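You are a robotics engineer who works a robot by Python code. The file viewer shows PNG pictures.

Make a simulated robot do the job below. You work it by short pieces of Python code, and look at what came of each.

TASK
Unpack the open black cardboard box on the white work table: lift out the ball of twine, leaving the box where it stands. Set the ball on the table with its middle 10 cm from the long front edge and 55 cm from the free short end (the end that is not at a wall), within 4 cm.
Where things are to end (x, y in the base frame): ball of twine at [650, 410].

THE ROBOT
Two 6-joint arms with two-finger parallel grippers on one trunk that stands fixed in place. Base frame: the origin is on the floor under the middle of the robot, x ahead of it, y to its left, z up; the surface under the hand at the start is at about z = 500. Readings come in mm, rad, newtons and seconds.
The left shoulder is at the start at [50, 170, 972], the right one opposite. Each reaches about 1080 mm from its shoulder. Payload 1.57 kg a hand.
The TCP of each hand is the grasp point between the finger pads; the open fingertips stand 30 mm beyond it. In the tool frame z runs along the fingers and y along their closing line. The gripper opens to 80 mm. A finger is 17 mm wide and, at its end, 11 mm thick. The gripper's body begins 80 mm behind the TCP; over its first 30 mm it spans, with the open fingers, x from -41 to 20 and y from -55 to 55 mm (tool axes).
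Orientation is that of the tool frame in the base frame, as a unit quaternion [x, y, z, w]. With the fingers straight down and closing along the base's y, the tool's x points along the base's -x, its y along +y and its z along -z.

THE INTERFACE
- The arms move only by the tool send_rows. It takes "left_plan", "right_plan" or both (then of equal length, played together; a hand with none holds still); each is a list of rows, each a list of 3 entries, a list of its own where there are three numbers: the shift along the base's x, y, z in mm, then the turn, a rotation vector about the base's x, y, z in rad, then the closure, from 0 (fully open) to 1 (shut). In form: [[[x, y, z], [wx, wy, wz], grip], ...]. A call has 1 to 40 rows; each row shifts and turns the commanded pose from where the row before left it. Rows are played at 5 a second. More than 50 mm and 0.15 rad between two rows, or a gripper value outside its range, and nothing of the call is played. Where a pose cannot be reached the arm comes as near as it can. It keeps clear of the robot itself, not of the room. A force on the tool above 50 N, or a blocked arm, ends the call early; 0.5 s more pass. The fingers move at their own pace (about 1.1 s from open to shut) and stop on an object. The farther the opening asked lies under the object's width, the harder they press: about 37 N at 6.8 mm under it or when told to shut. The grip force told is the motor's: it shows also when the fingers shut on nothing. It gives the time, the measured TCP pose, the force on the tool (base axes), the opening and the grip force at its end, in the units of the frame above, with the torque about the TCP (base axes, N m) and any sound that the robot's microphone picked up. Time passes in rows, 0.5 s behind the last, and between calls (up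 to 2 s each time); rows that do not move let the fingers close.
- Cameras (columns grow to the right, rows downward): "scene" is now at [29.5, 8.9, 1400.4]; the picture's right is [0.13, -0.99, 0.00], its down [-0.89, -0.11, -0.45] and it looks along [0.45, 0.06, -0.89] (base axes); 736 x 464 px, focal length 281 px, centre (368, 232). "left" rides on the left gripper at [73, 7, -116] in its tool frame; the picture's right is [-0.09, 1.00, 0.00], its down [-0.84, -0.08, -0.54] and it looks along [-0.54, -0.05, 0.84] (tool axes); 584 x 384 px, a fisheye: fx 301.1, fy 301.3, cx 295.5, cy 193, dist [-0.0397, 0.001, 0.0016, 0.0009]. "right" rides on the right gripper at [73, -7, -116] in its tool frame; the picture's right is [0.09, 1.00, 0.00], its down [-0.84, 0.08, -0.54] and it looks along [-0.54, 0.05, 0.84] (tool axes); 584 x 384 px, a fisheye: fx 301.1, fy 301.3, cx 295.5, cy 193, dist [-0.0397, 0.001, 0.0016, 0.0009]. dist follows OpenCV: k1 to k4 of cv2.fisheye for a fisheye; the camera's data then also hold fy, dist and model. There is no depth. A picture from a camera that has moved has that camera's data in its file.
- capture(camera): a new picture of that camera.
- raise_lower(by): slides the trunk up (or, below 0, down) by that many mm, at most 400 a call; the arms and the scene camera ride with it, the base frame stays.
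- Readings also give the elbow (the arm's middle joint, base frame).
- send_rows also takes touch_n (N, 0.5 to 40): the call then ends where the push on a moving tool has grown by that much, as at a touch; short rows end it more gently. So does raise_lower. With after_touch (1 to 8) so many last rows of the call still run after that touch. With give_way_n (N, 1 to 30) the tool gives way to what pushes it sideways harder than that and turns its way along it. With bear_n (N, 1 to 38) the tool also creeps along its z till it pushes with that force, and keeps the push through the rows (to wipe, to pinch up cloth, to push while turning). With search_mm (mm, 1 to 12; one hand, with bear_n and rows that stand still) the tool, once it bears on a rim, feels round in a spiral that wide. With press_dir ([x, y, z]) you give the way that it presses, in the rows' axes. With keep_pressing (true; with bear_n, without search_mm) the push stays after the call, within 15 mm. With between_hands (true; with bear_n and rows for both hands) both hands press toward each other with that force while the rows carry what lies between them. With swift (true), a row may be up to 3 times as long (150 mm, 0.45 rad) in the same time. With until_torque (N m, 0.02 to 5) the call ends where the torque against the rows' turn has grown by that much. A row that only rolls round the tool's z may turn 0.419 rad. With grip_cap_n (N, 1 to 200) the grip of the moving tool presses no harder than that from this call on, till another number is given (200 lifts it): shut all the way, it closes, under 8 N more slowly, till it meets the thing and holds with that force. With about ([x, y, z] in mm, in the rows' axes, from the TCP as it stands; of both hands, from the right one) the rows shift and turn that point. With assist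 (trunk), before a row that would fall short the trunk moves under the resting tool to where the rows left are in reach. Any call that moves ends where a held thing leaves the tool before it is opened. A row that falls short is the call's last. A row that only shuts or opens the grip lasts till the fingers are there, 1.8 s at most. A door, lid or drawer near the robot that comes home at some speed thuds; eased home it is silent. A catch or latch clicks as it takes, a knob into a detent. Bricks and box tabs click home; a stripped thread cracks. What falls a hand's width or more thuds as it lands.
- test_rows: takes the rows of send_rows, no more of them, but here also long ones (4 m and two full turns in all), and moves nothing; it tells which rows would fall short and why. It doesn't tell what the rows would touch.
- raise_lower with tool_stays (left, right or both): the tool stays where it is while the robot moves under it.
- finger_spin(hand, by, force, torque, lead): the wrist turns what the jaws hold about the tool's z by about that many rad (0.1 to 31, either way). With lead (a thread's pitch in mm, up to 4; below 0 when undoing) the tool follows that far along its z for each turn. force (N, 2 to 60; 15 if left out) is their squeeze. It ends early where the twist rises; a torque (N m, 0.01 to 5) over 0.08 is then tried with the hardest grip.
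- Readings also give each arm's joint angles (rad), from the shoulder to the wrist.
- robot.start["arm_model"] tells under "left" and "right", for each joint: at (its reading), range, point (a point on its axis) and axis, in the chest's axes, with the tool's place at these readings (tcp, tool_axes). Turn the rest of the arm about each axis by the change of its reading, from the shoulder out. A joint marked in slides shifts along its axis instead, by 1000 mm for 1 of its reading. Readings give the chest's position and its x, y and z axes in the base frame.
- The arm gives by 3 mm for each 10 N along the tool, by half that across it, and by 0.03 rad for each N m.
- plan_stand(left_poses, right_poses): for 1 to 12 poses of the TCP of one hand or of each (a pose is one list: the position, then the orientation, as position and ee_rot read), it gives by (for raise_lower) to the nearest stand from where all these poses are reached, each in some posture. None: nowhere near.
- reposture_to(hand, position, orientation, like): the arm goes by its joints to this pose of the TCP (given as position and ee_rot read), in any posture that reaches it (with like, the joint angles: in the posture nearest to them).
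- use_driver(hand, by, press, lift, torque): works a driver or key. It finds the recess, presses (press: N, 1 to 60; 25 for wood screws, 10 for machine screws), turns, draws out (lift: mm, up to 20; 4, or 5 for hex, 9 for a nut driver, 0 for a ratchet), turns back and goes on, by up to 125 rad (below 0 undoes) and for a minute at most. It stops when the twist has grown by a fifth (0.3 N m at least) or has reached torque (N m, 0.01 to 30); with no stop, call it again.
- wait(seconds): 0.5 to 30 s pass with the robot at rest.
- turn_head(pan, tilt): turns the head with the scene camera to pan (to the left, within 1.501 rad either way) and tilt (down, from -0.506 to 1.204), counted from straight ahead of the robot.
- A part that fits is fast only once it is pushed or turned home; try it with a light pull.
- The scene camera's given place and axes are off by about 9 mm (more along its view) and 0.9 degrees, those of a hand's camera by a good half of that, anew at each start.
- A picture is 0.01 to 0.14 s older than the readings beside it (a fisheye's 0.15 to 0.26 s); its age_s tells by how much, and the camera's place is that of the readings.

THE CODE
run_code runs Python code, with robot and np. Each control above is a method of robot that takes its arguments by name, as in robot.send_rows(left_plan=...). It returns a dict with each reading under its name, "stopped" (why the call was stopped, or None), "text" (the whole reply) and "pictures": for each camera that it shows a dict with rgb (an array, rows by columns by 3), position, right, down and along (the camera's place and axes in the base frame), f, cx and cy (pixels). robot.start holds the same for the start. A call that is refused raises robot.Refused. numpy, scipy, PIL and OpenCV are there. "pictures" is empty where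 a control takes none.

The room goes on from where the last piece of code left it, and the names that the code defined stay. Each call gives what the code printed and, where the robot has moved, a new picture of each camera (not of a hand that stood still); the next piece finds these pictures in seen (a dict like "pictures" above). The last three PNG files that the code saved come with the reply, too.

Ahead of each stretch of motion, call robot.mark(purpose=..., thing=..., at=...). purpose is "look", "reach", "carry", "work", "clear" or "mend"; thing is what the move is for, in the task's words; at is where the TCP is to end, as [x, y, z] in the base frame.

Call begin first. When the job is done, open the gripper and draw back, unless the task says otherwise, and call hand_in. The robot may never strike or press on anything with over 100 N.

Request:
begin()

```text
The code runs in /workdir/runs/start0.
t: 0.0
left_position: [792.5, 170.3, 749.9]
left_ee_rot: [-0.001, 1.0, 0.0, 0.0]
left_contact_force: [0.0, -0.1, -0.8]
left_wrist_torque: [0.02, 0.04, -0.04]
left_opening: 79.8
left_gripper_force: 0.0
left_joint angles: [0.0, 0.0, 0.157, 0.187, 0.0, -1.571, 0.0]
left_elbow: [691.2, 171.9, 970.4]
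right_position: [801.6, -60.6, 749.9]
right_ee_rot: [0.0, 1.0, 0.0, 0.0]
right_contact_force: [-0.5, 0.3, -0.1]
right_wrist_torque: [0.0, 0.02, 0.06]
right_opening: 79.9
right_gripper_force: 0.1
right_joint angles: [-0.143, 0.0, 0.176, 0.182, 0.0, -1.569, 0.143]
right_elbow: [702.9, -75.9, 972.4]
trunk travel left (down, up): [-477.0, 493.0]
chest position: [1.3, 0.4, 971.7]
chest axes: [[1.0, -0.0002, -0.0009], [0.0002, 1.0, -0.0002], [0.0009, 0.0002, 1.0]]
head pan, tilt: [0.126, 1.101]
at 0 s; pictures: scene, right, left
```

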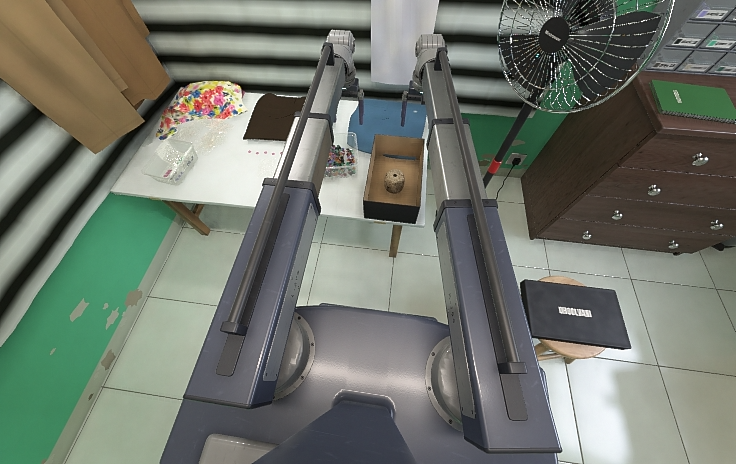

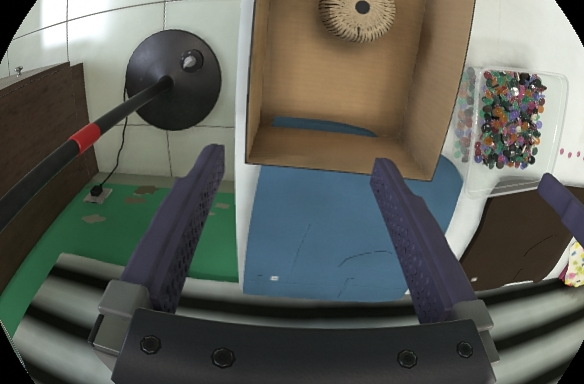

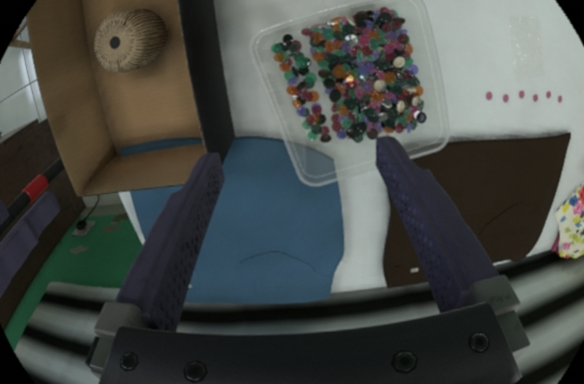

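```python
from PIL import Image
import cv2
S=robot.start
print(S.keys())
for k,p in S['pictures'].items():
    print(k,{a:b for a,b in p.items() if a!='rgb'})
print(S['arm_model'])
P0=S['pictures']
def crop(p,x0,y0,x1,y1,s,name):
    im=Image.fromarray(p['rgb']).crop((x0,y0,x1,y1)).resize(((x1-x0)*s,(y1-y0)*s),Image.BICUBIC); im.save(name)
crop(P0['scene'],300,80,460,250,6,'a.png')
crop(P0['scene'],90,60,350,250,4,'b.png')
crop(P0['right'],200,0,520,220,4,'c.png')
```

```text
dict_keys(['stopped', 'text', 't', 'left_position', 'left_ee_rot', 'left_contact_force', 'left_wrist_torque', 'left_opening', 'left_gripper_force', 'left_joint angles', 'left_elbow', 'right_position', 'right_ee_rot', 'right_contact_force', 'right_wrist_torque', 'right_opening', 'right_gripper_force', 'right_joint angles', 'right_elbow', 'trunk travel left (down, up)', 'chest position', 'chest axes', 'head pan, tilt', 'pictures', 'arm_model'])
scene {'position': array([  29.5,    8.9, 1400.4]), 'right': array([ 0.1256, -0.9921,  0.    ]), 'down': array([-0.8852, -0.1121, -0.4516]), 'along': array([ 0.448 ,  0.0567, -0.8922]), 'f': 280.8, 'cx': 368.0, 'cy': 232.0, 'age_s': 0.051}
right {'position': array([726.6, -69.1, 866.4]), 'right': array([-0.0904,  0.9959, -0.    ]), 'down': array([0.8364, 0.0758, 0.5428]), 'along': array([ 0.5406,  0.0491, -0.8398]), 'f': 301.1, 'cx': 295.5, 'cy': 193.0, 'fy': 301.3, 'dist': array([-0.0397,  0.001 ,  0.0016,  0.0009]), 'model': 'fisheye', 'age_s': 0.24}
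left {'position': array([719.7, 175.9, 866.6]), 'right': array([ 9.200e-02,  9.957e-01, -4.000e-04]), 'down': array([ 0.8372, -0.0771,  0.5414]), 'along': array([ 0.5391, -0.0501, -0.8408]), 'f': 301.1, 'cx': 295.5, 'cy': 193.0, 'fy': 301.3, 'dist': array([-0.0397,  0.001 ,  0.0016,  0.0009]), 'model': 'fisheye', 'age_s': 0.248}
{'left': {'at': [0.0, 0.0, 0.15656, 0.18605, 0.0, -1.5708, 0.0], 'range': [[-1.8675, 1.8675], [0.0, 0.0], [0.0, 0.24435], [0.0, 0.24435], [-2.86234, 2.86234], [-2.00713, 2.00713], [-3.00197, 3.00197]], 'point': [[49.2, 169.9, -109.2], [49.1, 169.9, 0.8], [485.7, 169.9, 1.2], [691.7, 169.9, 1.4], [691.7, 169.9, 1.4], [791.7, 169.9, 1.5], [791.7, 169.9, -63.5]], 'axis': [[-0.0009, -0.0002, 1.0], [0.0, 0.0, 0.0], [1.0, 0.0, 0.0009], [1.0, 0.0, 0.0009], [-1.0, 0.0, -0.0009], [0.0, -1.0, -0.0002], [-0.0009, -0.0002, 1.0]], 'slides': [False, False, True, True, False, False, False], 'tcp': [791.9, 169.9, -218.5], 'tool_axes': [[-1.0, 0.0, -0.0009], [0.0, 1.0, 0.0002], [0.0009, 0.0002, -1.0]]}, 'right': {'at': [-0.14347, 0.0, 0.17715, 0.18099, 0.0, -1.56957, 0.14347], 'range': [[-1.8675, 1.8675], [0.0, 0.0], [0.0, 0.24435], [0.0, 0.24435], [-2.86234, 2.86234], [-2.00713, 2.00713], [-3.00197, 3.00197]], 'point': [[49.2, -170.1, -109.3], [49.1, -170.1, 0.7], [501.6, -104.8, 1.1], [700.5, -76.1, 1.3], [700.5, -76.1, 1.3], [799.4, -61.8, 1.4], [799.6, -61.8, -63.6]], 'axis': [[0.0009, 0.0002, -1.0], [0.0, 0.0, 0.0], [0.9897, 0.1429, 0.001], [0.9897, 0.1429, 0.001], [0.9897, 0.1429, 0.001], [0.1429, -0.9897, 0.0], [0.0021, 0.0003, -1.0]], 'slides': [False, False, True, True, False, False, False], 'tcp': [799.9, -61.7, -218.6], 'tool_axes': [[-1.0, 0.0001, -0.0021], [0.0001, 1.0, 0.0003], [0.0021, 0.0003, -1.0]]}}
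at 0 s; pictures: a.png, b.png, c.png
```

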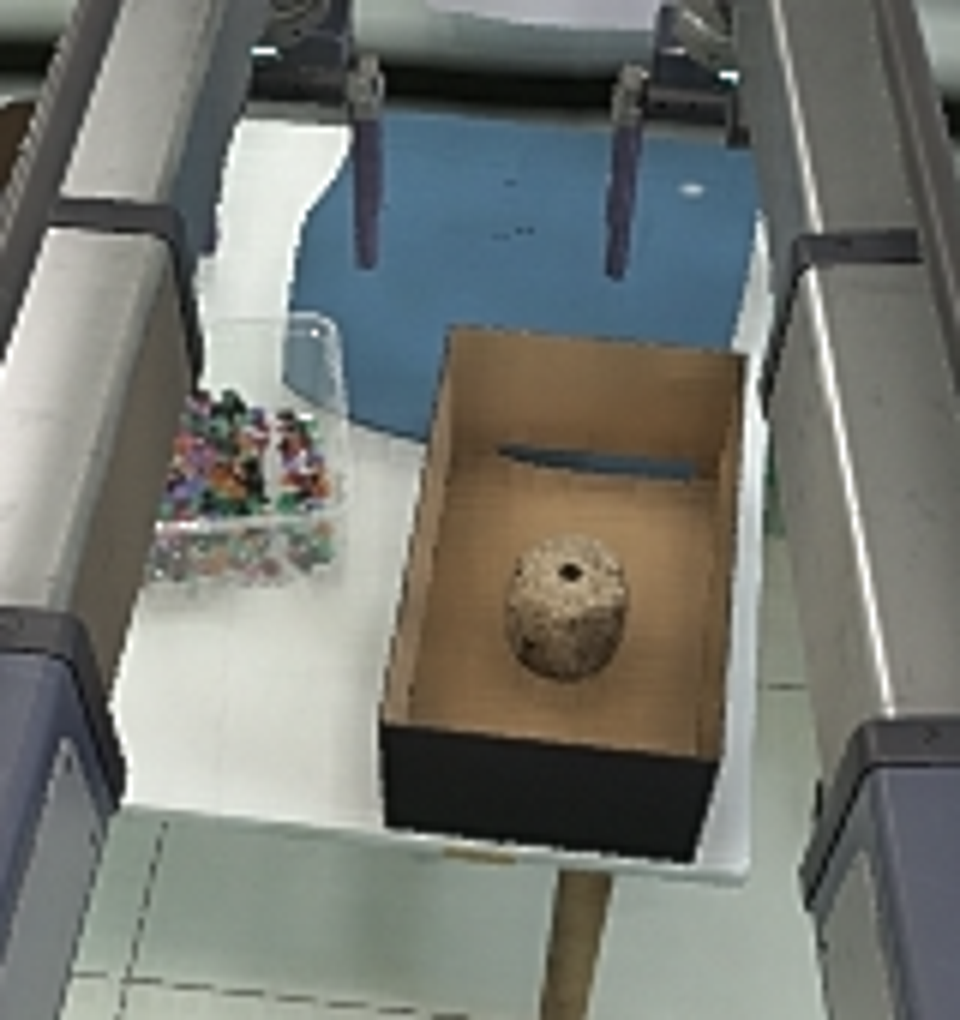

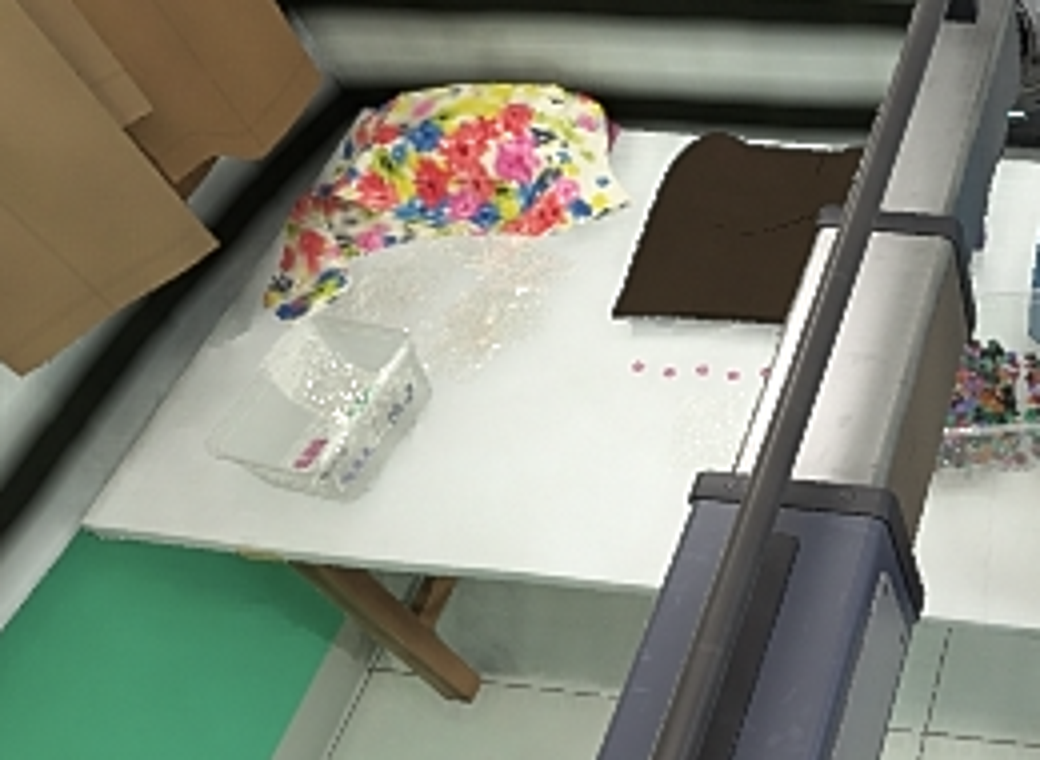

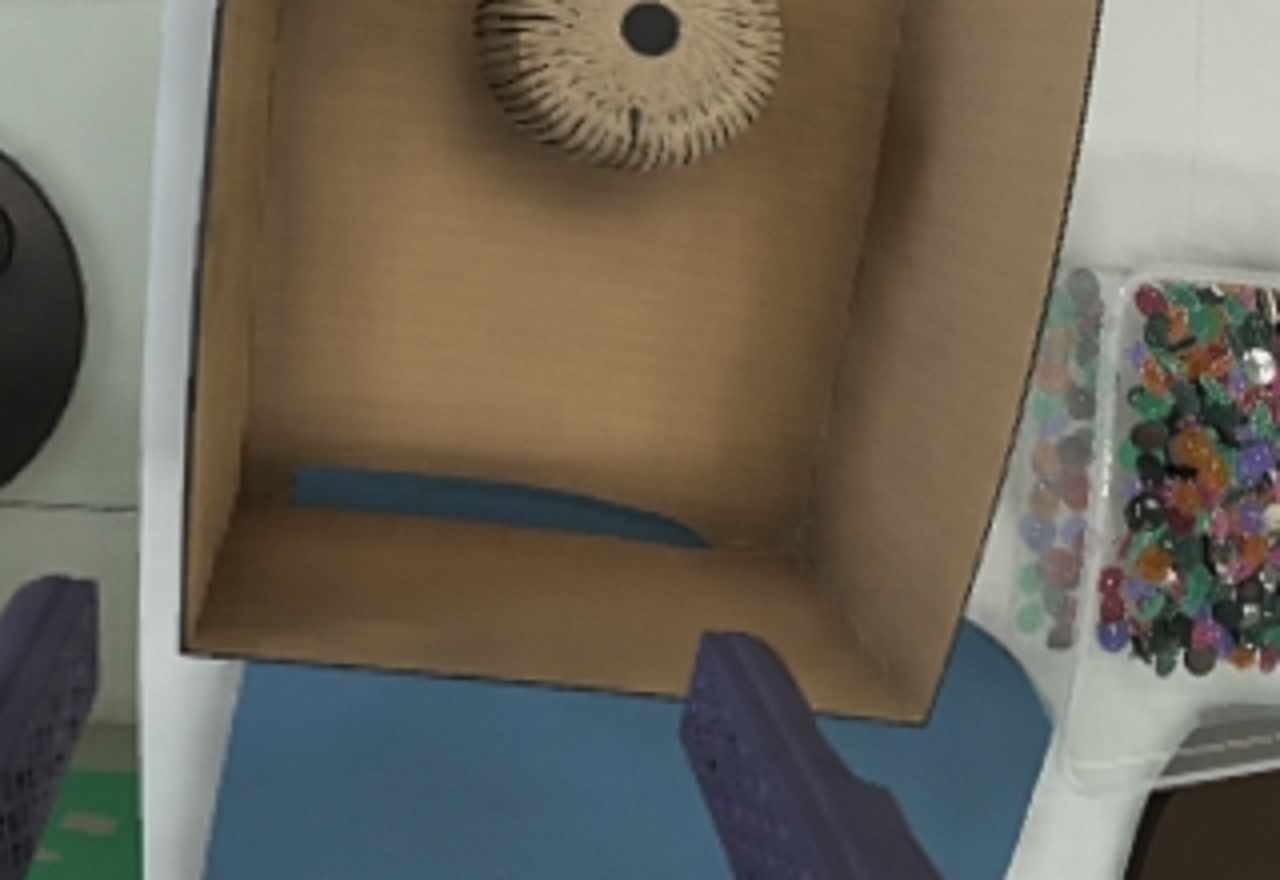

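```python
def ray(p,u,v):
    if p.get('model')=='fisheye':
        K=np.array([[p['f'],0,p['cx']],[0,p['fy'],p['cy']],[0,0,1.]])
        x,y=cv2.fisheye.undistortPoints(np.array([[[u,v]]],float),K,np.array(p['dist'],float))[0,0]
    else:
        x,y=(u-p['cx'])/p['f'],(v-p['cy'])/p['f']
    d=x*np.array(p['right'])+y*np.array(p['down'])+np.array(p['along'])
    return np.array(p['position'],float),d/np.linalg.norm(d)
def onz(p,u,v,z):
    o,d=ray(p,u,v); return o+d*(z-o[2])/d[2]
def tri(*obs):
    A=np.zeros((3,3));b=np.zeros(3);R=[]
    for p,u,v in obs:
        o,d=ray(p,u,v);M=np.eye(3)-np.outer(d,d);A+=M;b+=M@o;R.append((o,M))
    X=np.linalg.solve(A,b)
    return X.round(1),[round(float(np.linalg.norm(M@(X-o))),1) for o,M in R]
def proj(p,X):
    X=np.array(X,float)-p['position']
    c=np.array([X@p['right'],X@p['down'],X@p['along']])
    if p.get('model')=='fisheye':
        r=np.hypot(c[0],c[1]);th=np.arctan2(r,c[2]);k=p['dist']
        td=th*(1+k[0]*th**2+k[1]*th**4+k[2]*th**6+k[3]*th**8)
        return np.array([p['cx']+p['f']*td*c[0]/r,p['cy']+p['fy']*td*c[1]/r])
    return np.array([p['cx']+p['f']*c[0]/c[2],p['cy']+p['f']*c[1]/c[2]])
sc,R0,L0=P0['scene'],P0['right'],P0['left']
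crop(L0,20,0,260,220,4,'a.png')
print('hole',tri((sc,300+570/6-.5,80+571/6-.5),(R0,200+650/4-.5,29/4-.5),(L0,115,42.5)))
print('hole',tri((R0,200+650/4-.5,29/4-.5),(L0,115,42.5)))
print('far right rim',tri((sc,300+745/6-.5,80+354/6-.5),(R0,200+185/4-.5,653/4-.5),(L0,81,196)))
print('far left rim',tri((sc,300+451/6-.5,80+325/6-.5),(R0,200+928/4-.5,724/4-.5)))
for z in (500,):
    print('front corner',onz(sc,300+748/6,80+868/6,z),'left',onz(sc,90+84/4,60+522/4,z),onz(sc,300+125/6,80+803/6,z))
    print('box bot',onz(sc,300+385/6,80+828/6,z),onz(sc,300+695/6,80+862/6,z))
for z in (600,610,620):
    print('rim',onz(sc,300+381/6,80+722/6,z),onz(sc,300+720/6,80+760/6,z))
print(proj(sc,[650,410,500]),proj(L0,[650,410,500]))
```

```text
hole (array([698.5,  -9.6, 573.2]), [6.5, 3.6, 6.1])
hole (array([701.1, -10.4, 582.8]), [1.6, 1.6])
far right rim (array([ 858. , -104.3,  610.6]), [8.4, 2.8, 5.9])
far left rim (array([863.3,  90.4, 601.4]), [4.5, 4.5])
front corner [ 537.23903737 -134.87513933  500.        ] left [ 535.48572767 1079.26913452  500.        ] [534.6641057  249.49605053 500.        ]
box bot [537.23999561  87.41092827 500.        ] [ 537.34993269 -102.75283439  500.        ]
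rim [548.79646238  89.99961671 600.        ] [ 547.57284221 -100.99834307  600.        ]
rim [542.30850058  88.98637812 610.        ] [541.10016802 -99.6253003  610.        ]
rim [535.82053879  87.97313953 620.        ] [534.62749382 -98.25225753 620.        ]
[286.61424605 184.28472371] [470.19266893 -18.84050435]
at 0 s; pictures: a.png
```

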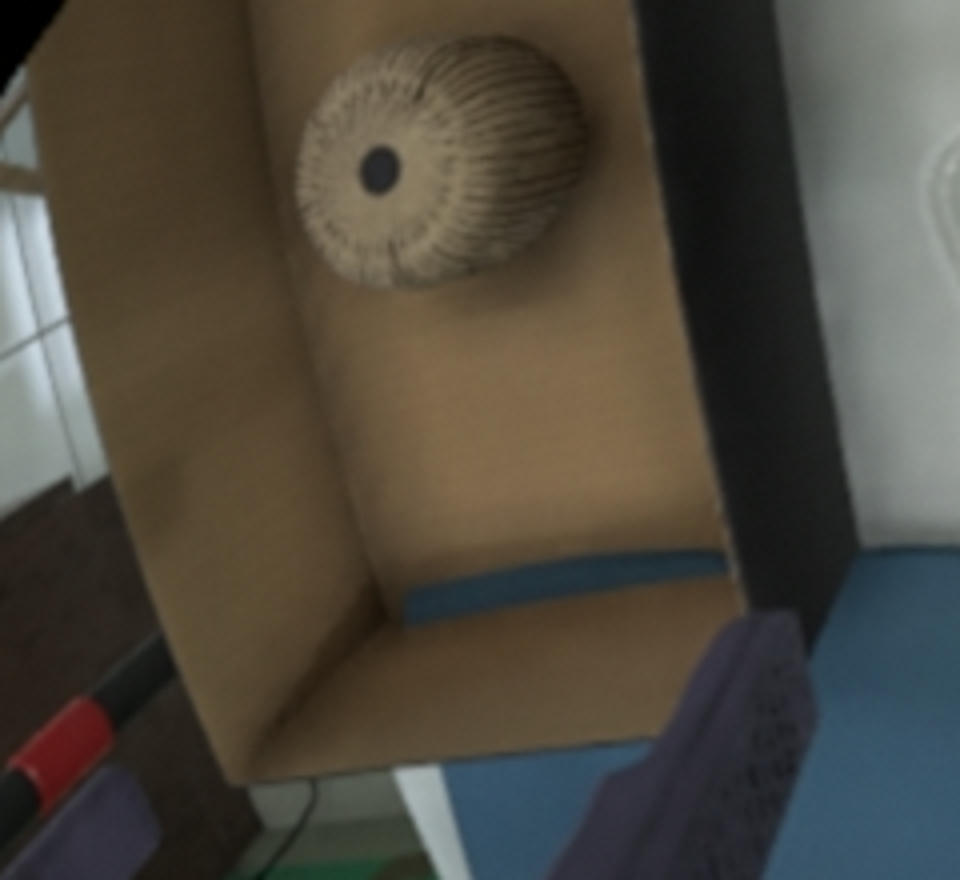

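```python
def avg(cam,n=6):
    ps=[robot.capture(camera=cam)['pictures'][cam] for _ in range(n)]
    p=dict(ps[-1]); p['rgb']=np.mean([q['rgb'].astype(float) for q in ps],0).round().astype(np.uint8); return p
sc1,R1,L1=avg('scene'),avg('right'),avg('left')
def gcrop(p,x0,y0,x1,y1,s,name,pts=[],gam=0.8,step=10):
    from PIL import ImageDraw
    a=(255*(p['rgb']/255.)**gam).astype(np.uint8)
    im=Image.fromarray(a).crop((x0,y0,x1,y1)).resize(((x1-x0)*s,(y1-y0)*s),Image.BICUBIC)
    d=ImageDraw.Draw(im)
    for x in range((x0//step+1)*step,x1,step):
        X=(x-x0+.5)*s; d.line([X,0,X,8],fill='yellow'); d.text((X+2,8),str(x),fill='yellow')
    for y in range((y0//step+1)*step,y1,step):
        Y=(y-y0+.5)*s; d.line([0,Y,8,Y],fill='yellow'); d.text((10,Y-5),str(y),fill='yellow')
    for q in pts:
        X=(q[0]-x0+.5)*s;Y=(q[1]-y0+.5)*s; d.ellipse([X-1.5,Y-1.5,X+1.5,Y+1.5],fill='red')
    im.save(name)
gcrop(sc1,375,160,415,200,22,'a.png',step=5)
gcrop(R1,305,0,410,60,10,'b.png')
gcrop(L1,85,0,180,85,10,'c.png')
print(sc1['position'],R1['position'],L1['position'])
```

```text
[  29.5    8.9 1400.4] [726.6 -69.1 866.4] [719.7 175.9 866.6]
at 0 s; pictures: a.png, b.png, c.png
```

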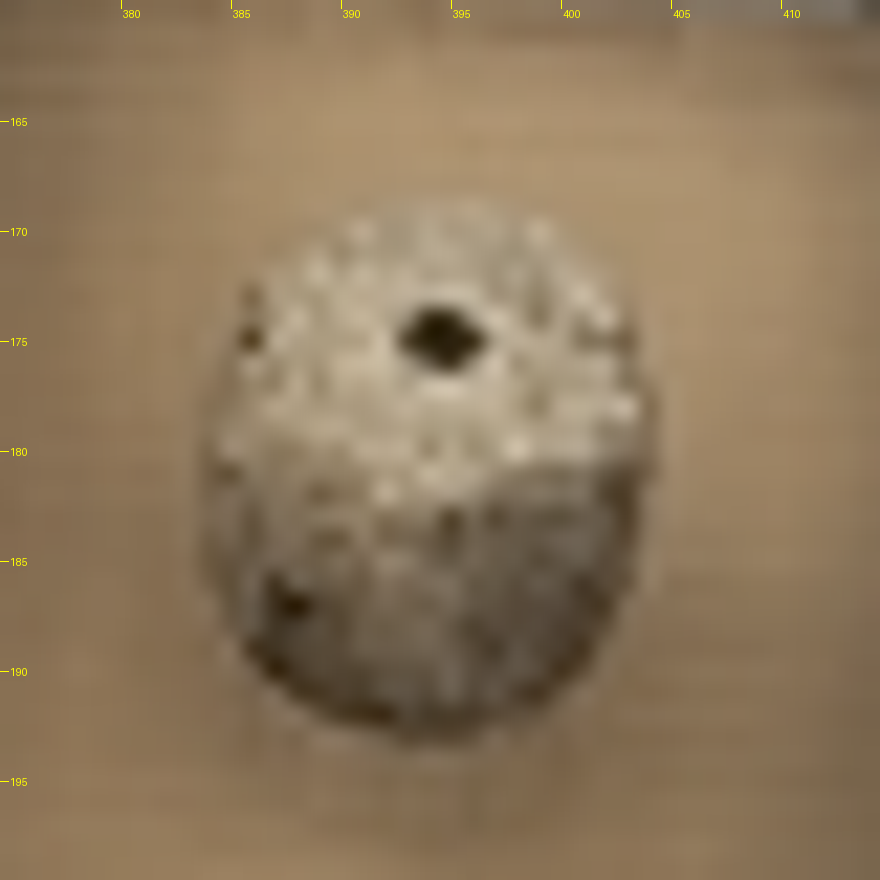

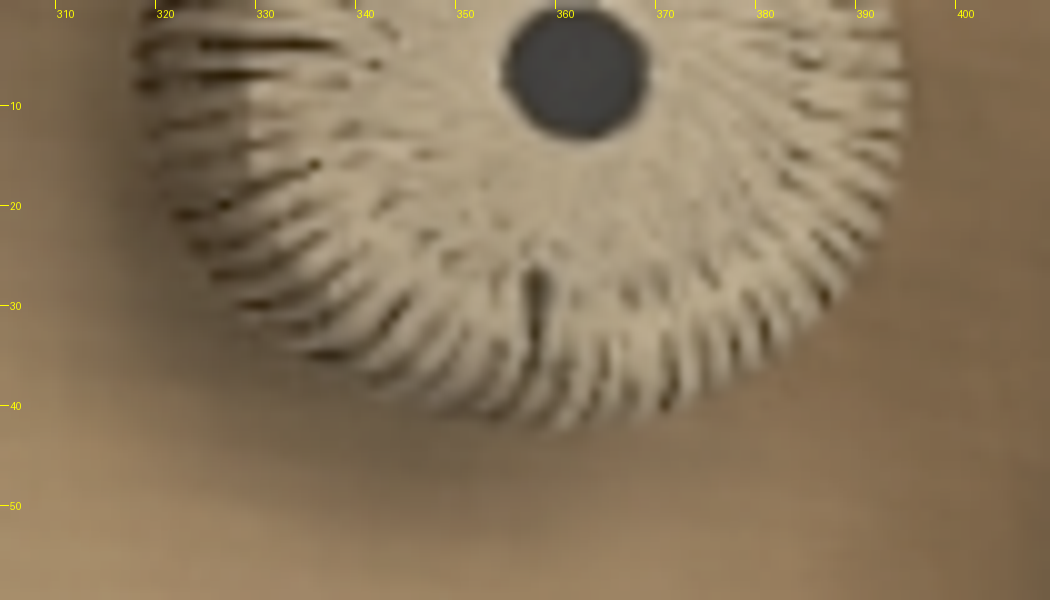

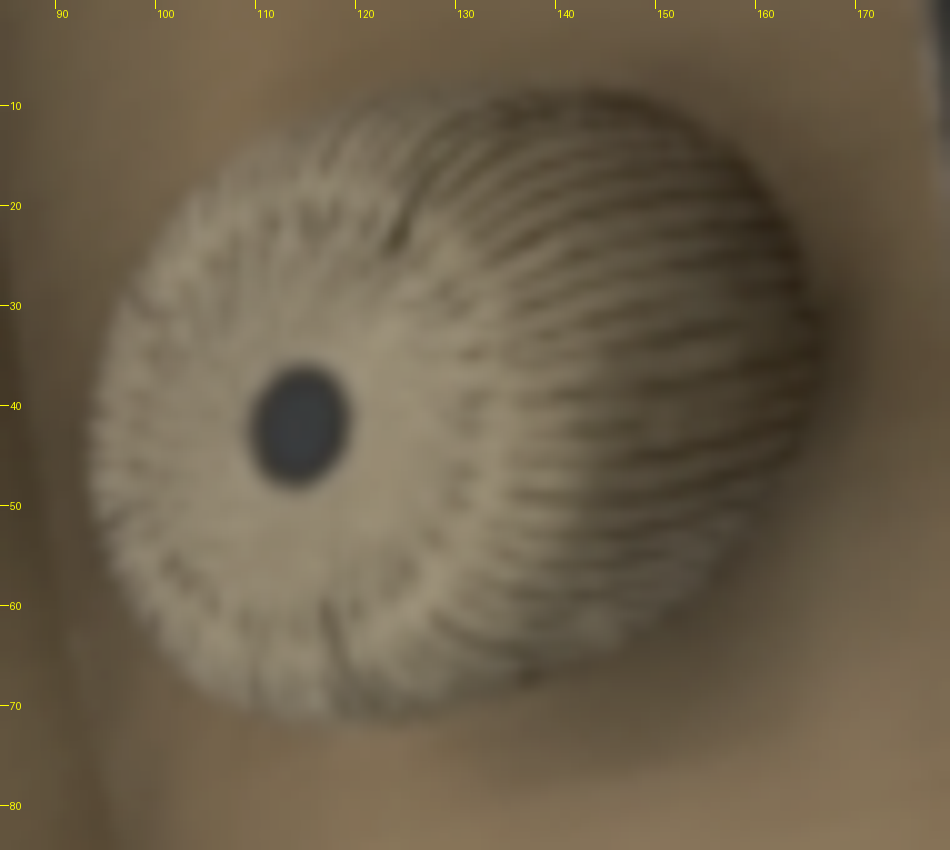

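```python
from scipy.optimize import least_squares
from scipy.spatial.transform import Rotation as Rot
def cv(pts,x0,y0,s): return [(x0+x/s-.5,y0+y/s-.5) for x,y in pts]
silL=cv([(88,450),(100,540),(150,635),(230,705),(350,727),(480,705),(620,655),(730,560),(805,450),(825,350),(800,220),(720,125),(620,88),(500,85),(400,86),(300,120),(200,190),(120,300)],85,0,10)
silR=cv([(133,60),(145,150),(200,270),(300,355),(420,405),(560,430),(700,400),(830,310),(895,200),(908,100),(898,20)],305,0,10)
silS=cv([(450,197),(560,225),(630,320),(657,430),(640,570),(590,675),(440,745),(300,700),(215,590),(200,480),(235,310),(330,222)],375,160,22)
def silres(p,pts,c,R,H,n):
    out=[]
    for u,v in pts:
        o,d=ray(p,u,v); t0=(c-o)@d; t=t0+np.linspace(-60,60,481)
        X=o+t[:,None]*d-c
        f=((np.hypot(X[:,0],X[:,1])/R)**n+(abs(X[:,2])/H)**n)**(1/n)
        out.append((f.min()-1)*R)
    return out
def holeres(p,uv,c,H):
    o,d=ray(p,*uv);X=c+[0,0,H]-o; return list(X-d*(X@d))
hL,hR,hS=(114.5,42.2),(362.1,6.7),(394.6,174.9)
print(tri((L1,*hL),(R1,*hR)))
def f(x):
    c=x[:3];R,H,n=x[3:6];dL=x[6:9];dR=x[9:12];dS=x[12:15]
    return np.r_[silres(L1,silL,c+dL,R,H,n),silres(R1,silR,c+dR,R,H,n),.5*np.array(silres(sc1,silS,c+dS,R,H,n)),
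       holeres(L1,hL,c+dL,H),holeres(R1,hR,c+dR,H),.5*np.array(holeres(sc1,hS,c+dS,H)),dL/5,dR/5,dS/14]
r=least_squares(f,np.r_[700,-10,540,37,38,3,np.zeros(9)],diff_step=None,x_scale=1)
print(r.x.round(1),np.std(r.fun))
print('blue corner',tri((R1,200+293/4-.5,468/4-.5),(L1,20+405/4-.5,594/4-.5)))
print('blue corner2',tri((R1,200+290/4-.5,505/4-.5),(L1,20+407/4-.5,624/4-.5)))
print('rim',tri((R1,200+185/4-.5,653/4-.5),(L1,20+230/4-.5,784/4-.5)))
print('fan base',onz(R1,173,80,20),'red band',tri((R1,88,136),(sc1,494,166)))
print('fan hub ray',[onz(sc1,555,35,z).round() for z in (800,900,1000,1100)])
print('dresser',onz(sc1,530,238,0),onz(sc1,521,180,0),'laptop',onz(sc1,520,281,450),onz(sc1,533,338,450))
```

```text
(array([700.8, -10.5, 583.6]), [1.8, 1.8])
[699.9 -10.5 541.9  37.9  37.    5.2  -0.9  -1.9   2.4   2.1   1.4  -1.9
  -9.8   3.9  -4.3] 0.33832141244324265
blue corner (array([842.5, -86. , 520.9]), [0.1, 0.1])
blue corner2 (array([852.5, -85.9, 525.9]), [0.3, 0.3])
rim (array([ 853.9, -103. ,  624.7]), [0.2, 0.2])
fan base [ 905.82751984 -418.89154568   20.        ] red band (array([ 915.8, -442.5,  425.8]), [2.8, 2.8])
fan hub ray [array([1232., -539.,  800.]), array([1032., -448.,  900.]), array([ 832., -357., 1000.]), array([ 631., -265., 1100.])]
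dresser [ 808.3066348  -795.54921586    0.        ] [1207.84975452 -793.1780068     0.        ] laptop [ 383.34844495 -480.38794684  450.        ] [ 197.32112562 -499.60885235  450.        ]
at 0 s; pictures: none, as the robot has not moved
```

```python
def toolpts(pos,q,pts): return np.array(pos)+Rot.from_quat(q).apply(pts)
tp=[[sx*8.5,sy*40,z] for sx in(-1,1) for sy in (-1,1) for z in (30,15,0,-15,-30)]
pp=[proj(L1,X) for X in toolpts(S['left_position'],S['left_ee_rot'],tp)]
gcrop(L1,110,120,290,340,5,'a.png',pp,gam=.55)
gcrop(L1,340,110,520,330,5,'b.png',pp,gam=.55)
def prof(n):
    t=np.linspace(0,1,n+1); return np.diff(3*t**2-2*t**3)
def rows(d,n,g): return [[list(map(float,np.array(d)*w)),[0,0,0],g] for w in prof(n)]
dl=np.array([700,-10,749.9])-S['left_position']; dr=np.array([570,-235,749.9])-S['right_position']
print(robot.test_rows(left_plan=rows(dl,11,0),right_plan=rows(dr,11,0))['text'])
print(robot.test_rows(left_plan=rows(dl,11,0)+rows([0,0,-200],8,0),right_plan=rows(dr,11,0)+rows([0,0,-200],8,0))['text'])
print(robot.plan_stand(left_poses=[[700,-10,548,0,1,0,0],[650,410,546,0,1,0,0]]))
```

```text
every row is in reach
left hand would fall short: row 12, 13, 14, 15, 16, 17, 18, 19 (row 12: the arm can't take that pose from this posture; short by 9.0 mm and 0.0 rad; no clear posture reaches the last pose from here; with assist the robot looks for a place from which the rows are in reach)
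right hand would fall short: row 12, 13, 14, 15, 16, 17, 18, 19 (row 12: the arm can't take that pose from this posture; short by 9.0 mm and 0.0 rad; the last pose is in reach with the trunk moved by -200.0 mm; with assist the robot looks for a place from which the rows are in reach)
{'stopped': None, 'text': 'by: None', 'by': None, 'pictures': {}}
at 0 s; pictures: scene, a.png, b.png
```

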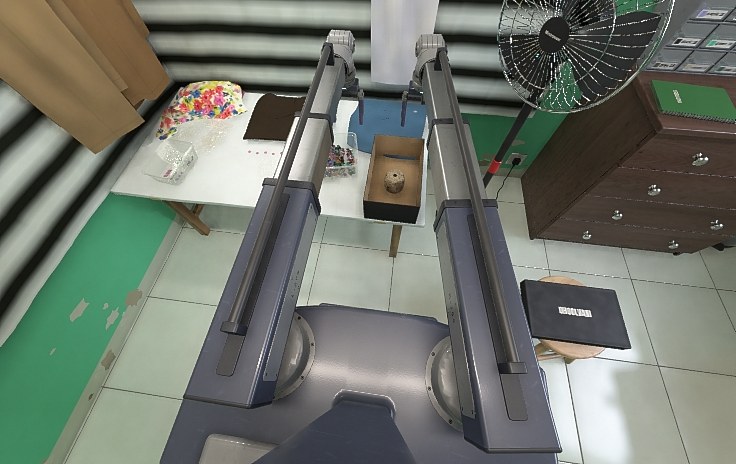

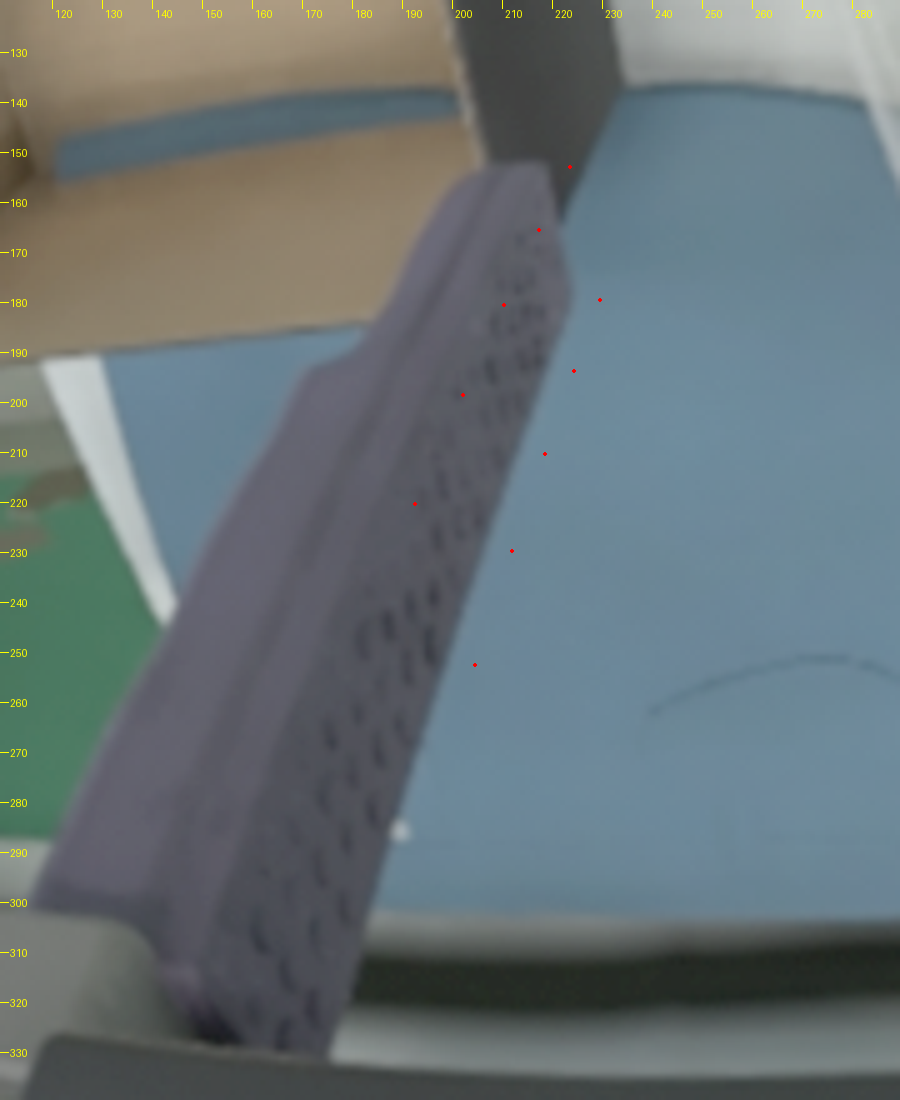

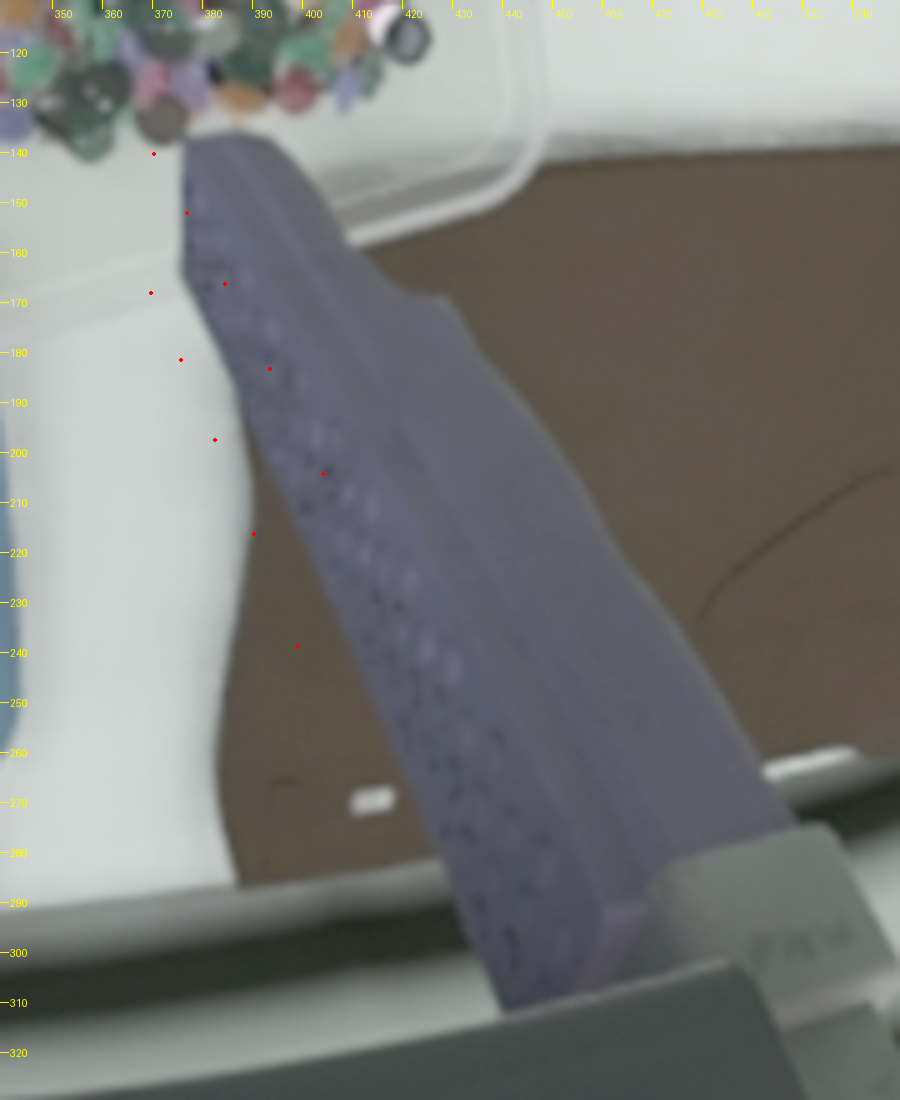

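```python
print(robot.plan_stand(left_poses=[[700,-10,548,0,1,0,0],[650,410,546,0,1,0,0]],right_poses=[[570,-235,548,0,1,0,0],[570,-235,546,0,1,0,0]])['text'])
print(robot.plan_stand(left_poses=[[650,410,550,0,1,0,0]])['text'])
print(robot.plan_stand(left_poses=[[700,-10,550,0,1,0,0]])['text'])
print(robot.plan_stand(left_poses=[[700,-10,550,0,1,0,0]],right_poses=[[570,-235,550,0,1,0,0]])['text'])
gcrop(sc1,420,0,736,240,3,'a.png',step=20)
```

```text
by: None
by: None
by: None
by: None
at 0 s; pictures: scene, a.png
```

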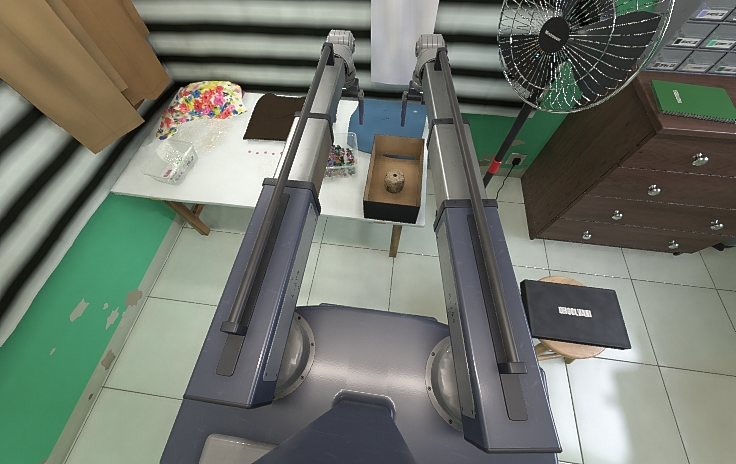

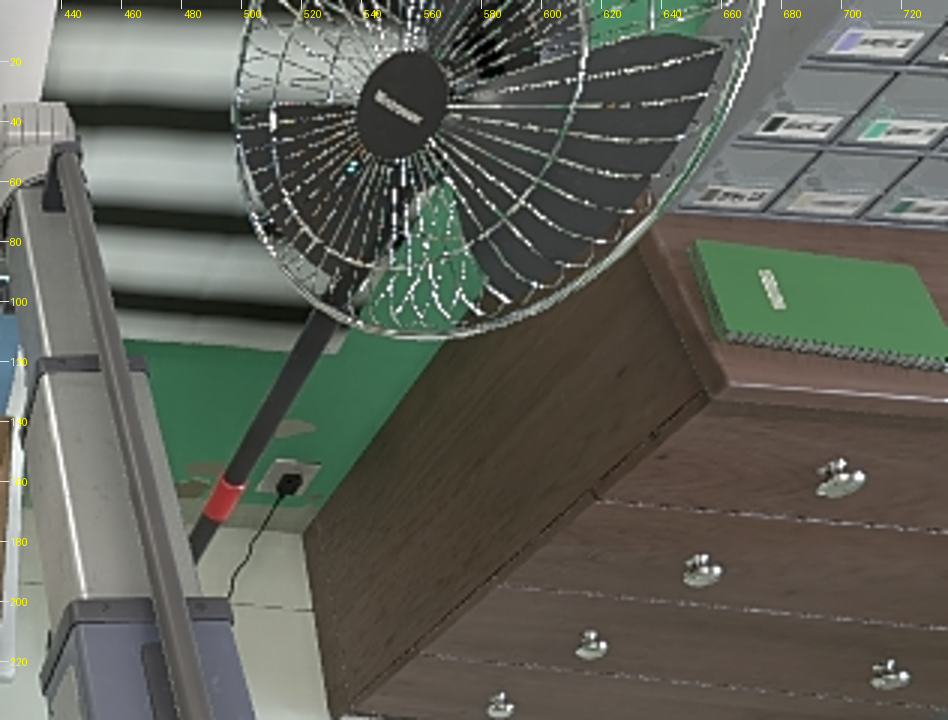

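```python
for xy in ([792.5,170.3],[700,-10],[650,410]):
    print(xy,[(z,robot.plan_stand(left_poses=[xy+[z,0,1,0,0]])['by']) for z in (750,700,650,600,570,560,550,540,500)])
print([(z,robot.plan_stand(right_poses=[[700,-10,z,0,1,0,0]])['by']) for z in (750,700,650,600,570,560,550,540,500)])
print(robot.test_rows(left_plan=[[[-142,240,0],[0,0,0],0],[[0,0,-200],[0,0,0],0]])['text'])
print(robot.test_rows(left_plan=[[[0,0,-2],[0,0,0],0]]*12)['text'])
```

```text
[792.5, 170.3] [(750, None), (700, None), (650, None), (600, None), (570, None), (560, None), (550, None), (540, None), (500, None)]
[700, -10] [(750, None), (700, None), (650, None), (600, None), (570, None), (560, None), (550, None), (540, None), (500, None)]
[650, 410] [(750, None), (700, None), (650, None), (600, None), (570, None), (560, None), (550, None), (540, None), (500, None)]
[(750, None), (700, None), (650, None), (600, None), (570, None), (560, None), (550, None), (540, None), (500, None)]
left hand would fall short: row 2 (row 2: the arm can't take that pose from this posture; short by 200.0 mm and 0.0 rad; the last pose is in reach with the trunk moved by -200.0 mm; with assist the robot looks for a place from which the rows are in reach)
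left hand would fall short: row 2, 4, 6, 8, 10, 12 (row 2: the arm can't take that pose from this posture; short by 4.0 mm and 0.0 rad; no clear posture reaches the last pose from here; with assist the robot looks for a place from which the rows are in reach)
at 0 s; pictures: scene
```

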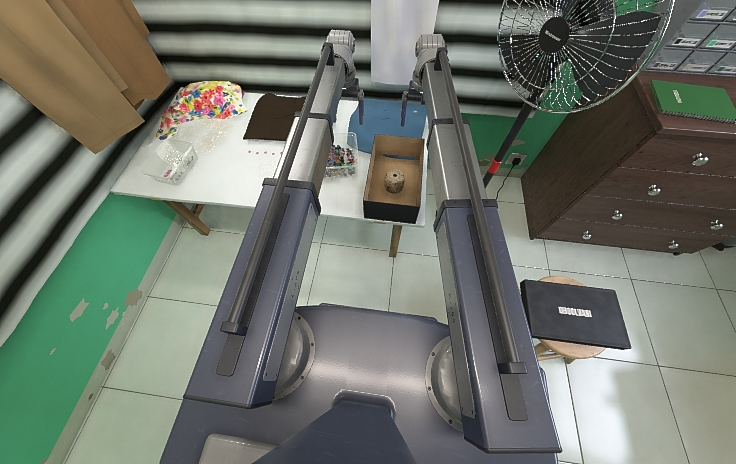

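```python
robot.mark(purpose="reach",thing="ball of twine",at=[700,-10,550])
r1=robot.send_rows(left_plan=rows(dl,11,0),right_plan=rows(dr,11,0))
print(r1['text'])
L2=avg('left',4)
print(L2['position'],proj(L2,[700,-10,578]))
gcrop(L2,230,30,370,150,7,'a.png',[proj(L2,[700,-10,578])])
```

```text
t: 3.3
left_position: [699.2, -9.2, 750.5]
left_ee_rot: [-0.001, 1.0, 0.0, 0.0]
left_contact_force: [0.0, 0.4, 0.5]
left_wrist_torque: [0.03, -0.03, 0.02]
left_opening: 79.8
left_gripper_force: 0.1
left_joint angles: [-0.269, 0.0, 0.122, 0.15, 0.0, -1.573, 0.269]
left_elbow: [602.2, 17.5, 974.0]
right_position: [568.5, -235.1, 750.4]
right_ee_rot: [0.0, 1.0, 0.0, 0.0]
right_contact_force: [-0.1, 0.7, 0.4]
right_wrist_torque: [0.01, 0.01, 0.02]
right_opening: 79.9
right_gripper_force: 0.1
right_joint angles: [0.124, 0.0, 0.059, 0.063, 0.0, -1.571, -0.124]
right_elbow: [467.0, -222.5, 973.0]
left joints allow a turn about the tool's z of: [3.142, -2.618]
right joints allow a turn about the tool's z of: [3.142, -2.793]
trunk travel left (down, up): [-477.0, 493.0]
chest position: [0.9, 0.0, 971.7]
chest axes: [[1.0, 0.0, -0.0005], [0.0, 1.0, 0.0003], [0.0005, -0.0003, 1.0]]
head pan, tilt: [0.126, 1.101]
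[625.8  -2.9 867.1] [295.23647696  97.25183037]
at 3 s; pictures: scene, right, left, a.png
```

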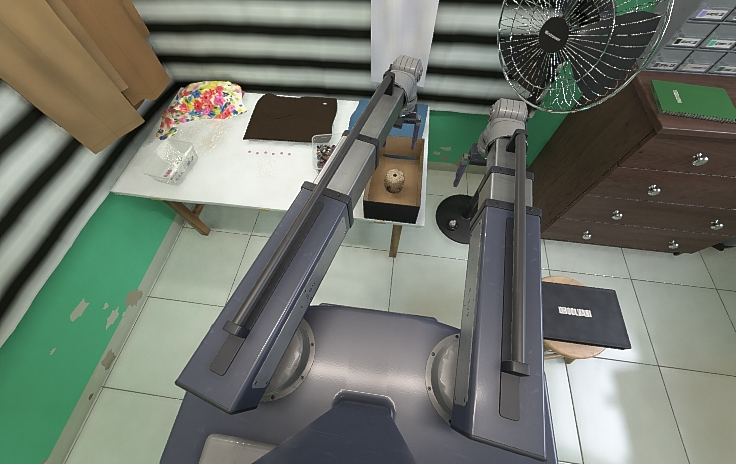

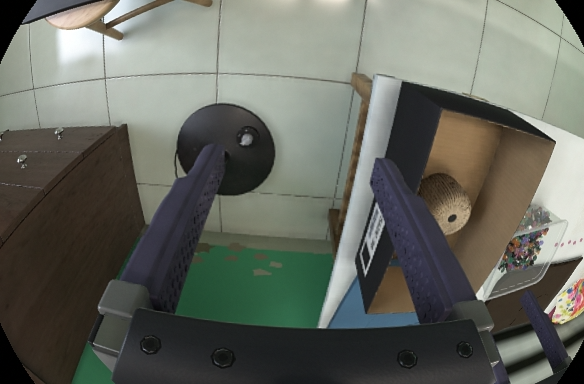

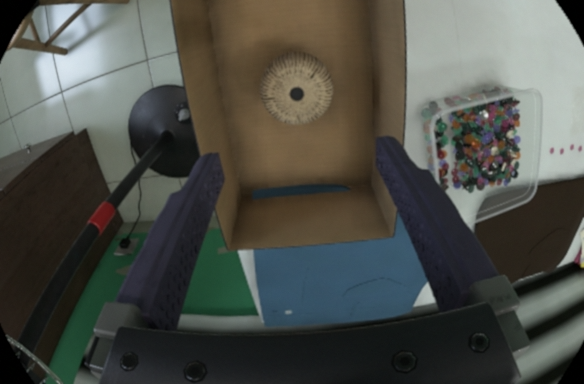

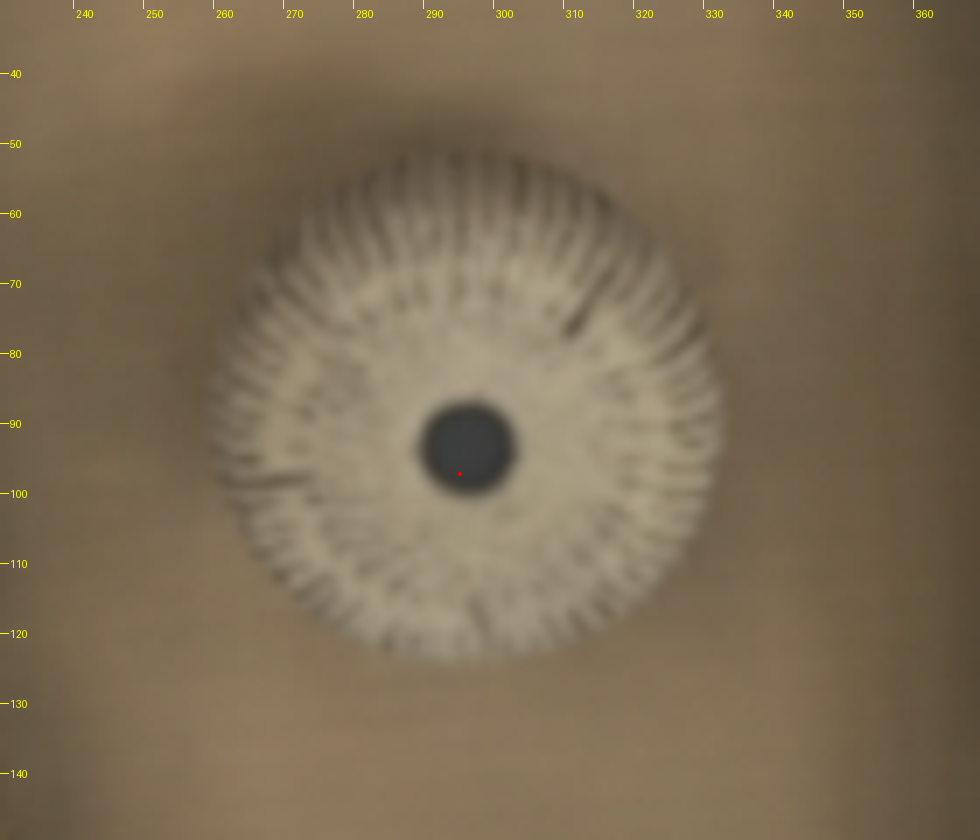

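```python
hL2=(296.4,93.5)
print(tri((L1,*hL),(L2,*hL2)))
R2=avg('right',4); sc2=avg('scene',4)
print(tri((R1,*hR),(R2,452,218)))
silL2=cv([(470,148),(600,195),(690,290),(724,420),(700,530),(620,615),(470,664),(340,635),(250,545),(208,420),(240,290),(330,190)],230,30,7)
def f(x):
    c=x[:3];R,H,n=x[3:6];d=x[6:9]
    return np.r_[silres(L1,silL,c+d,R,H,n),silres(L2,silL2,c,R,H,n),holeres(L1,hL,c+d,H),holeres(L2,hL2,c,H),d/1.5]
r=least_squares(f,np.r_[700,-10,540,37,38,3,0,0,0]);print(r.x.round(1),np.std(r.fun))
gcrop(sc2,220,125,350,225,8,'a.png',[proj(sc2,[650-12+38*np.cos(a),410+5+38*np.sin(a),500]) for a in np.linspace(0,6.28,24)],gam=2)
gcrop(L2,215,130,584,270,3,'b.png',gam=.8,step=20)
gcrop(L1,470,0,584,120,8,'c.png',gam=1)
```

```text
(array([697. ,  -9.4, 583.5]), [2.3, 2.3])
(array([701.9,  -8.8, 577.1]), [0.5, 0.5])
[695.3  -8.7 546.4  37.6  36.9   5.    3.7  -1.8   1. ] 0.5885669328876653
at 3 s; pictures: a.png, b.png, c.png
```

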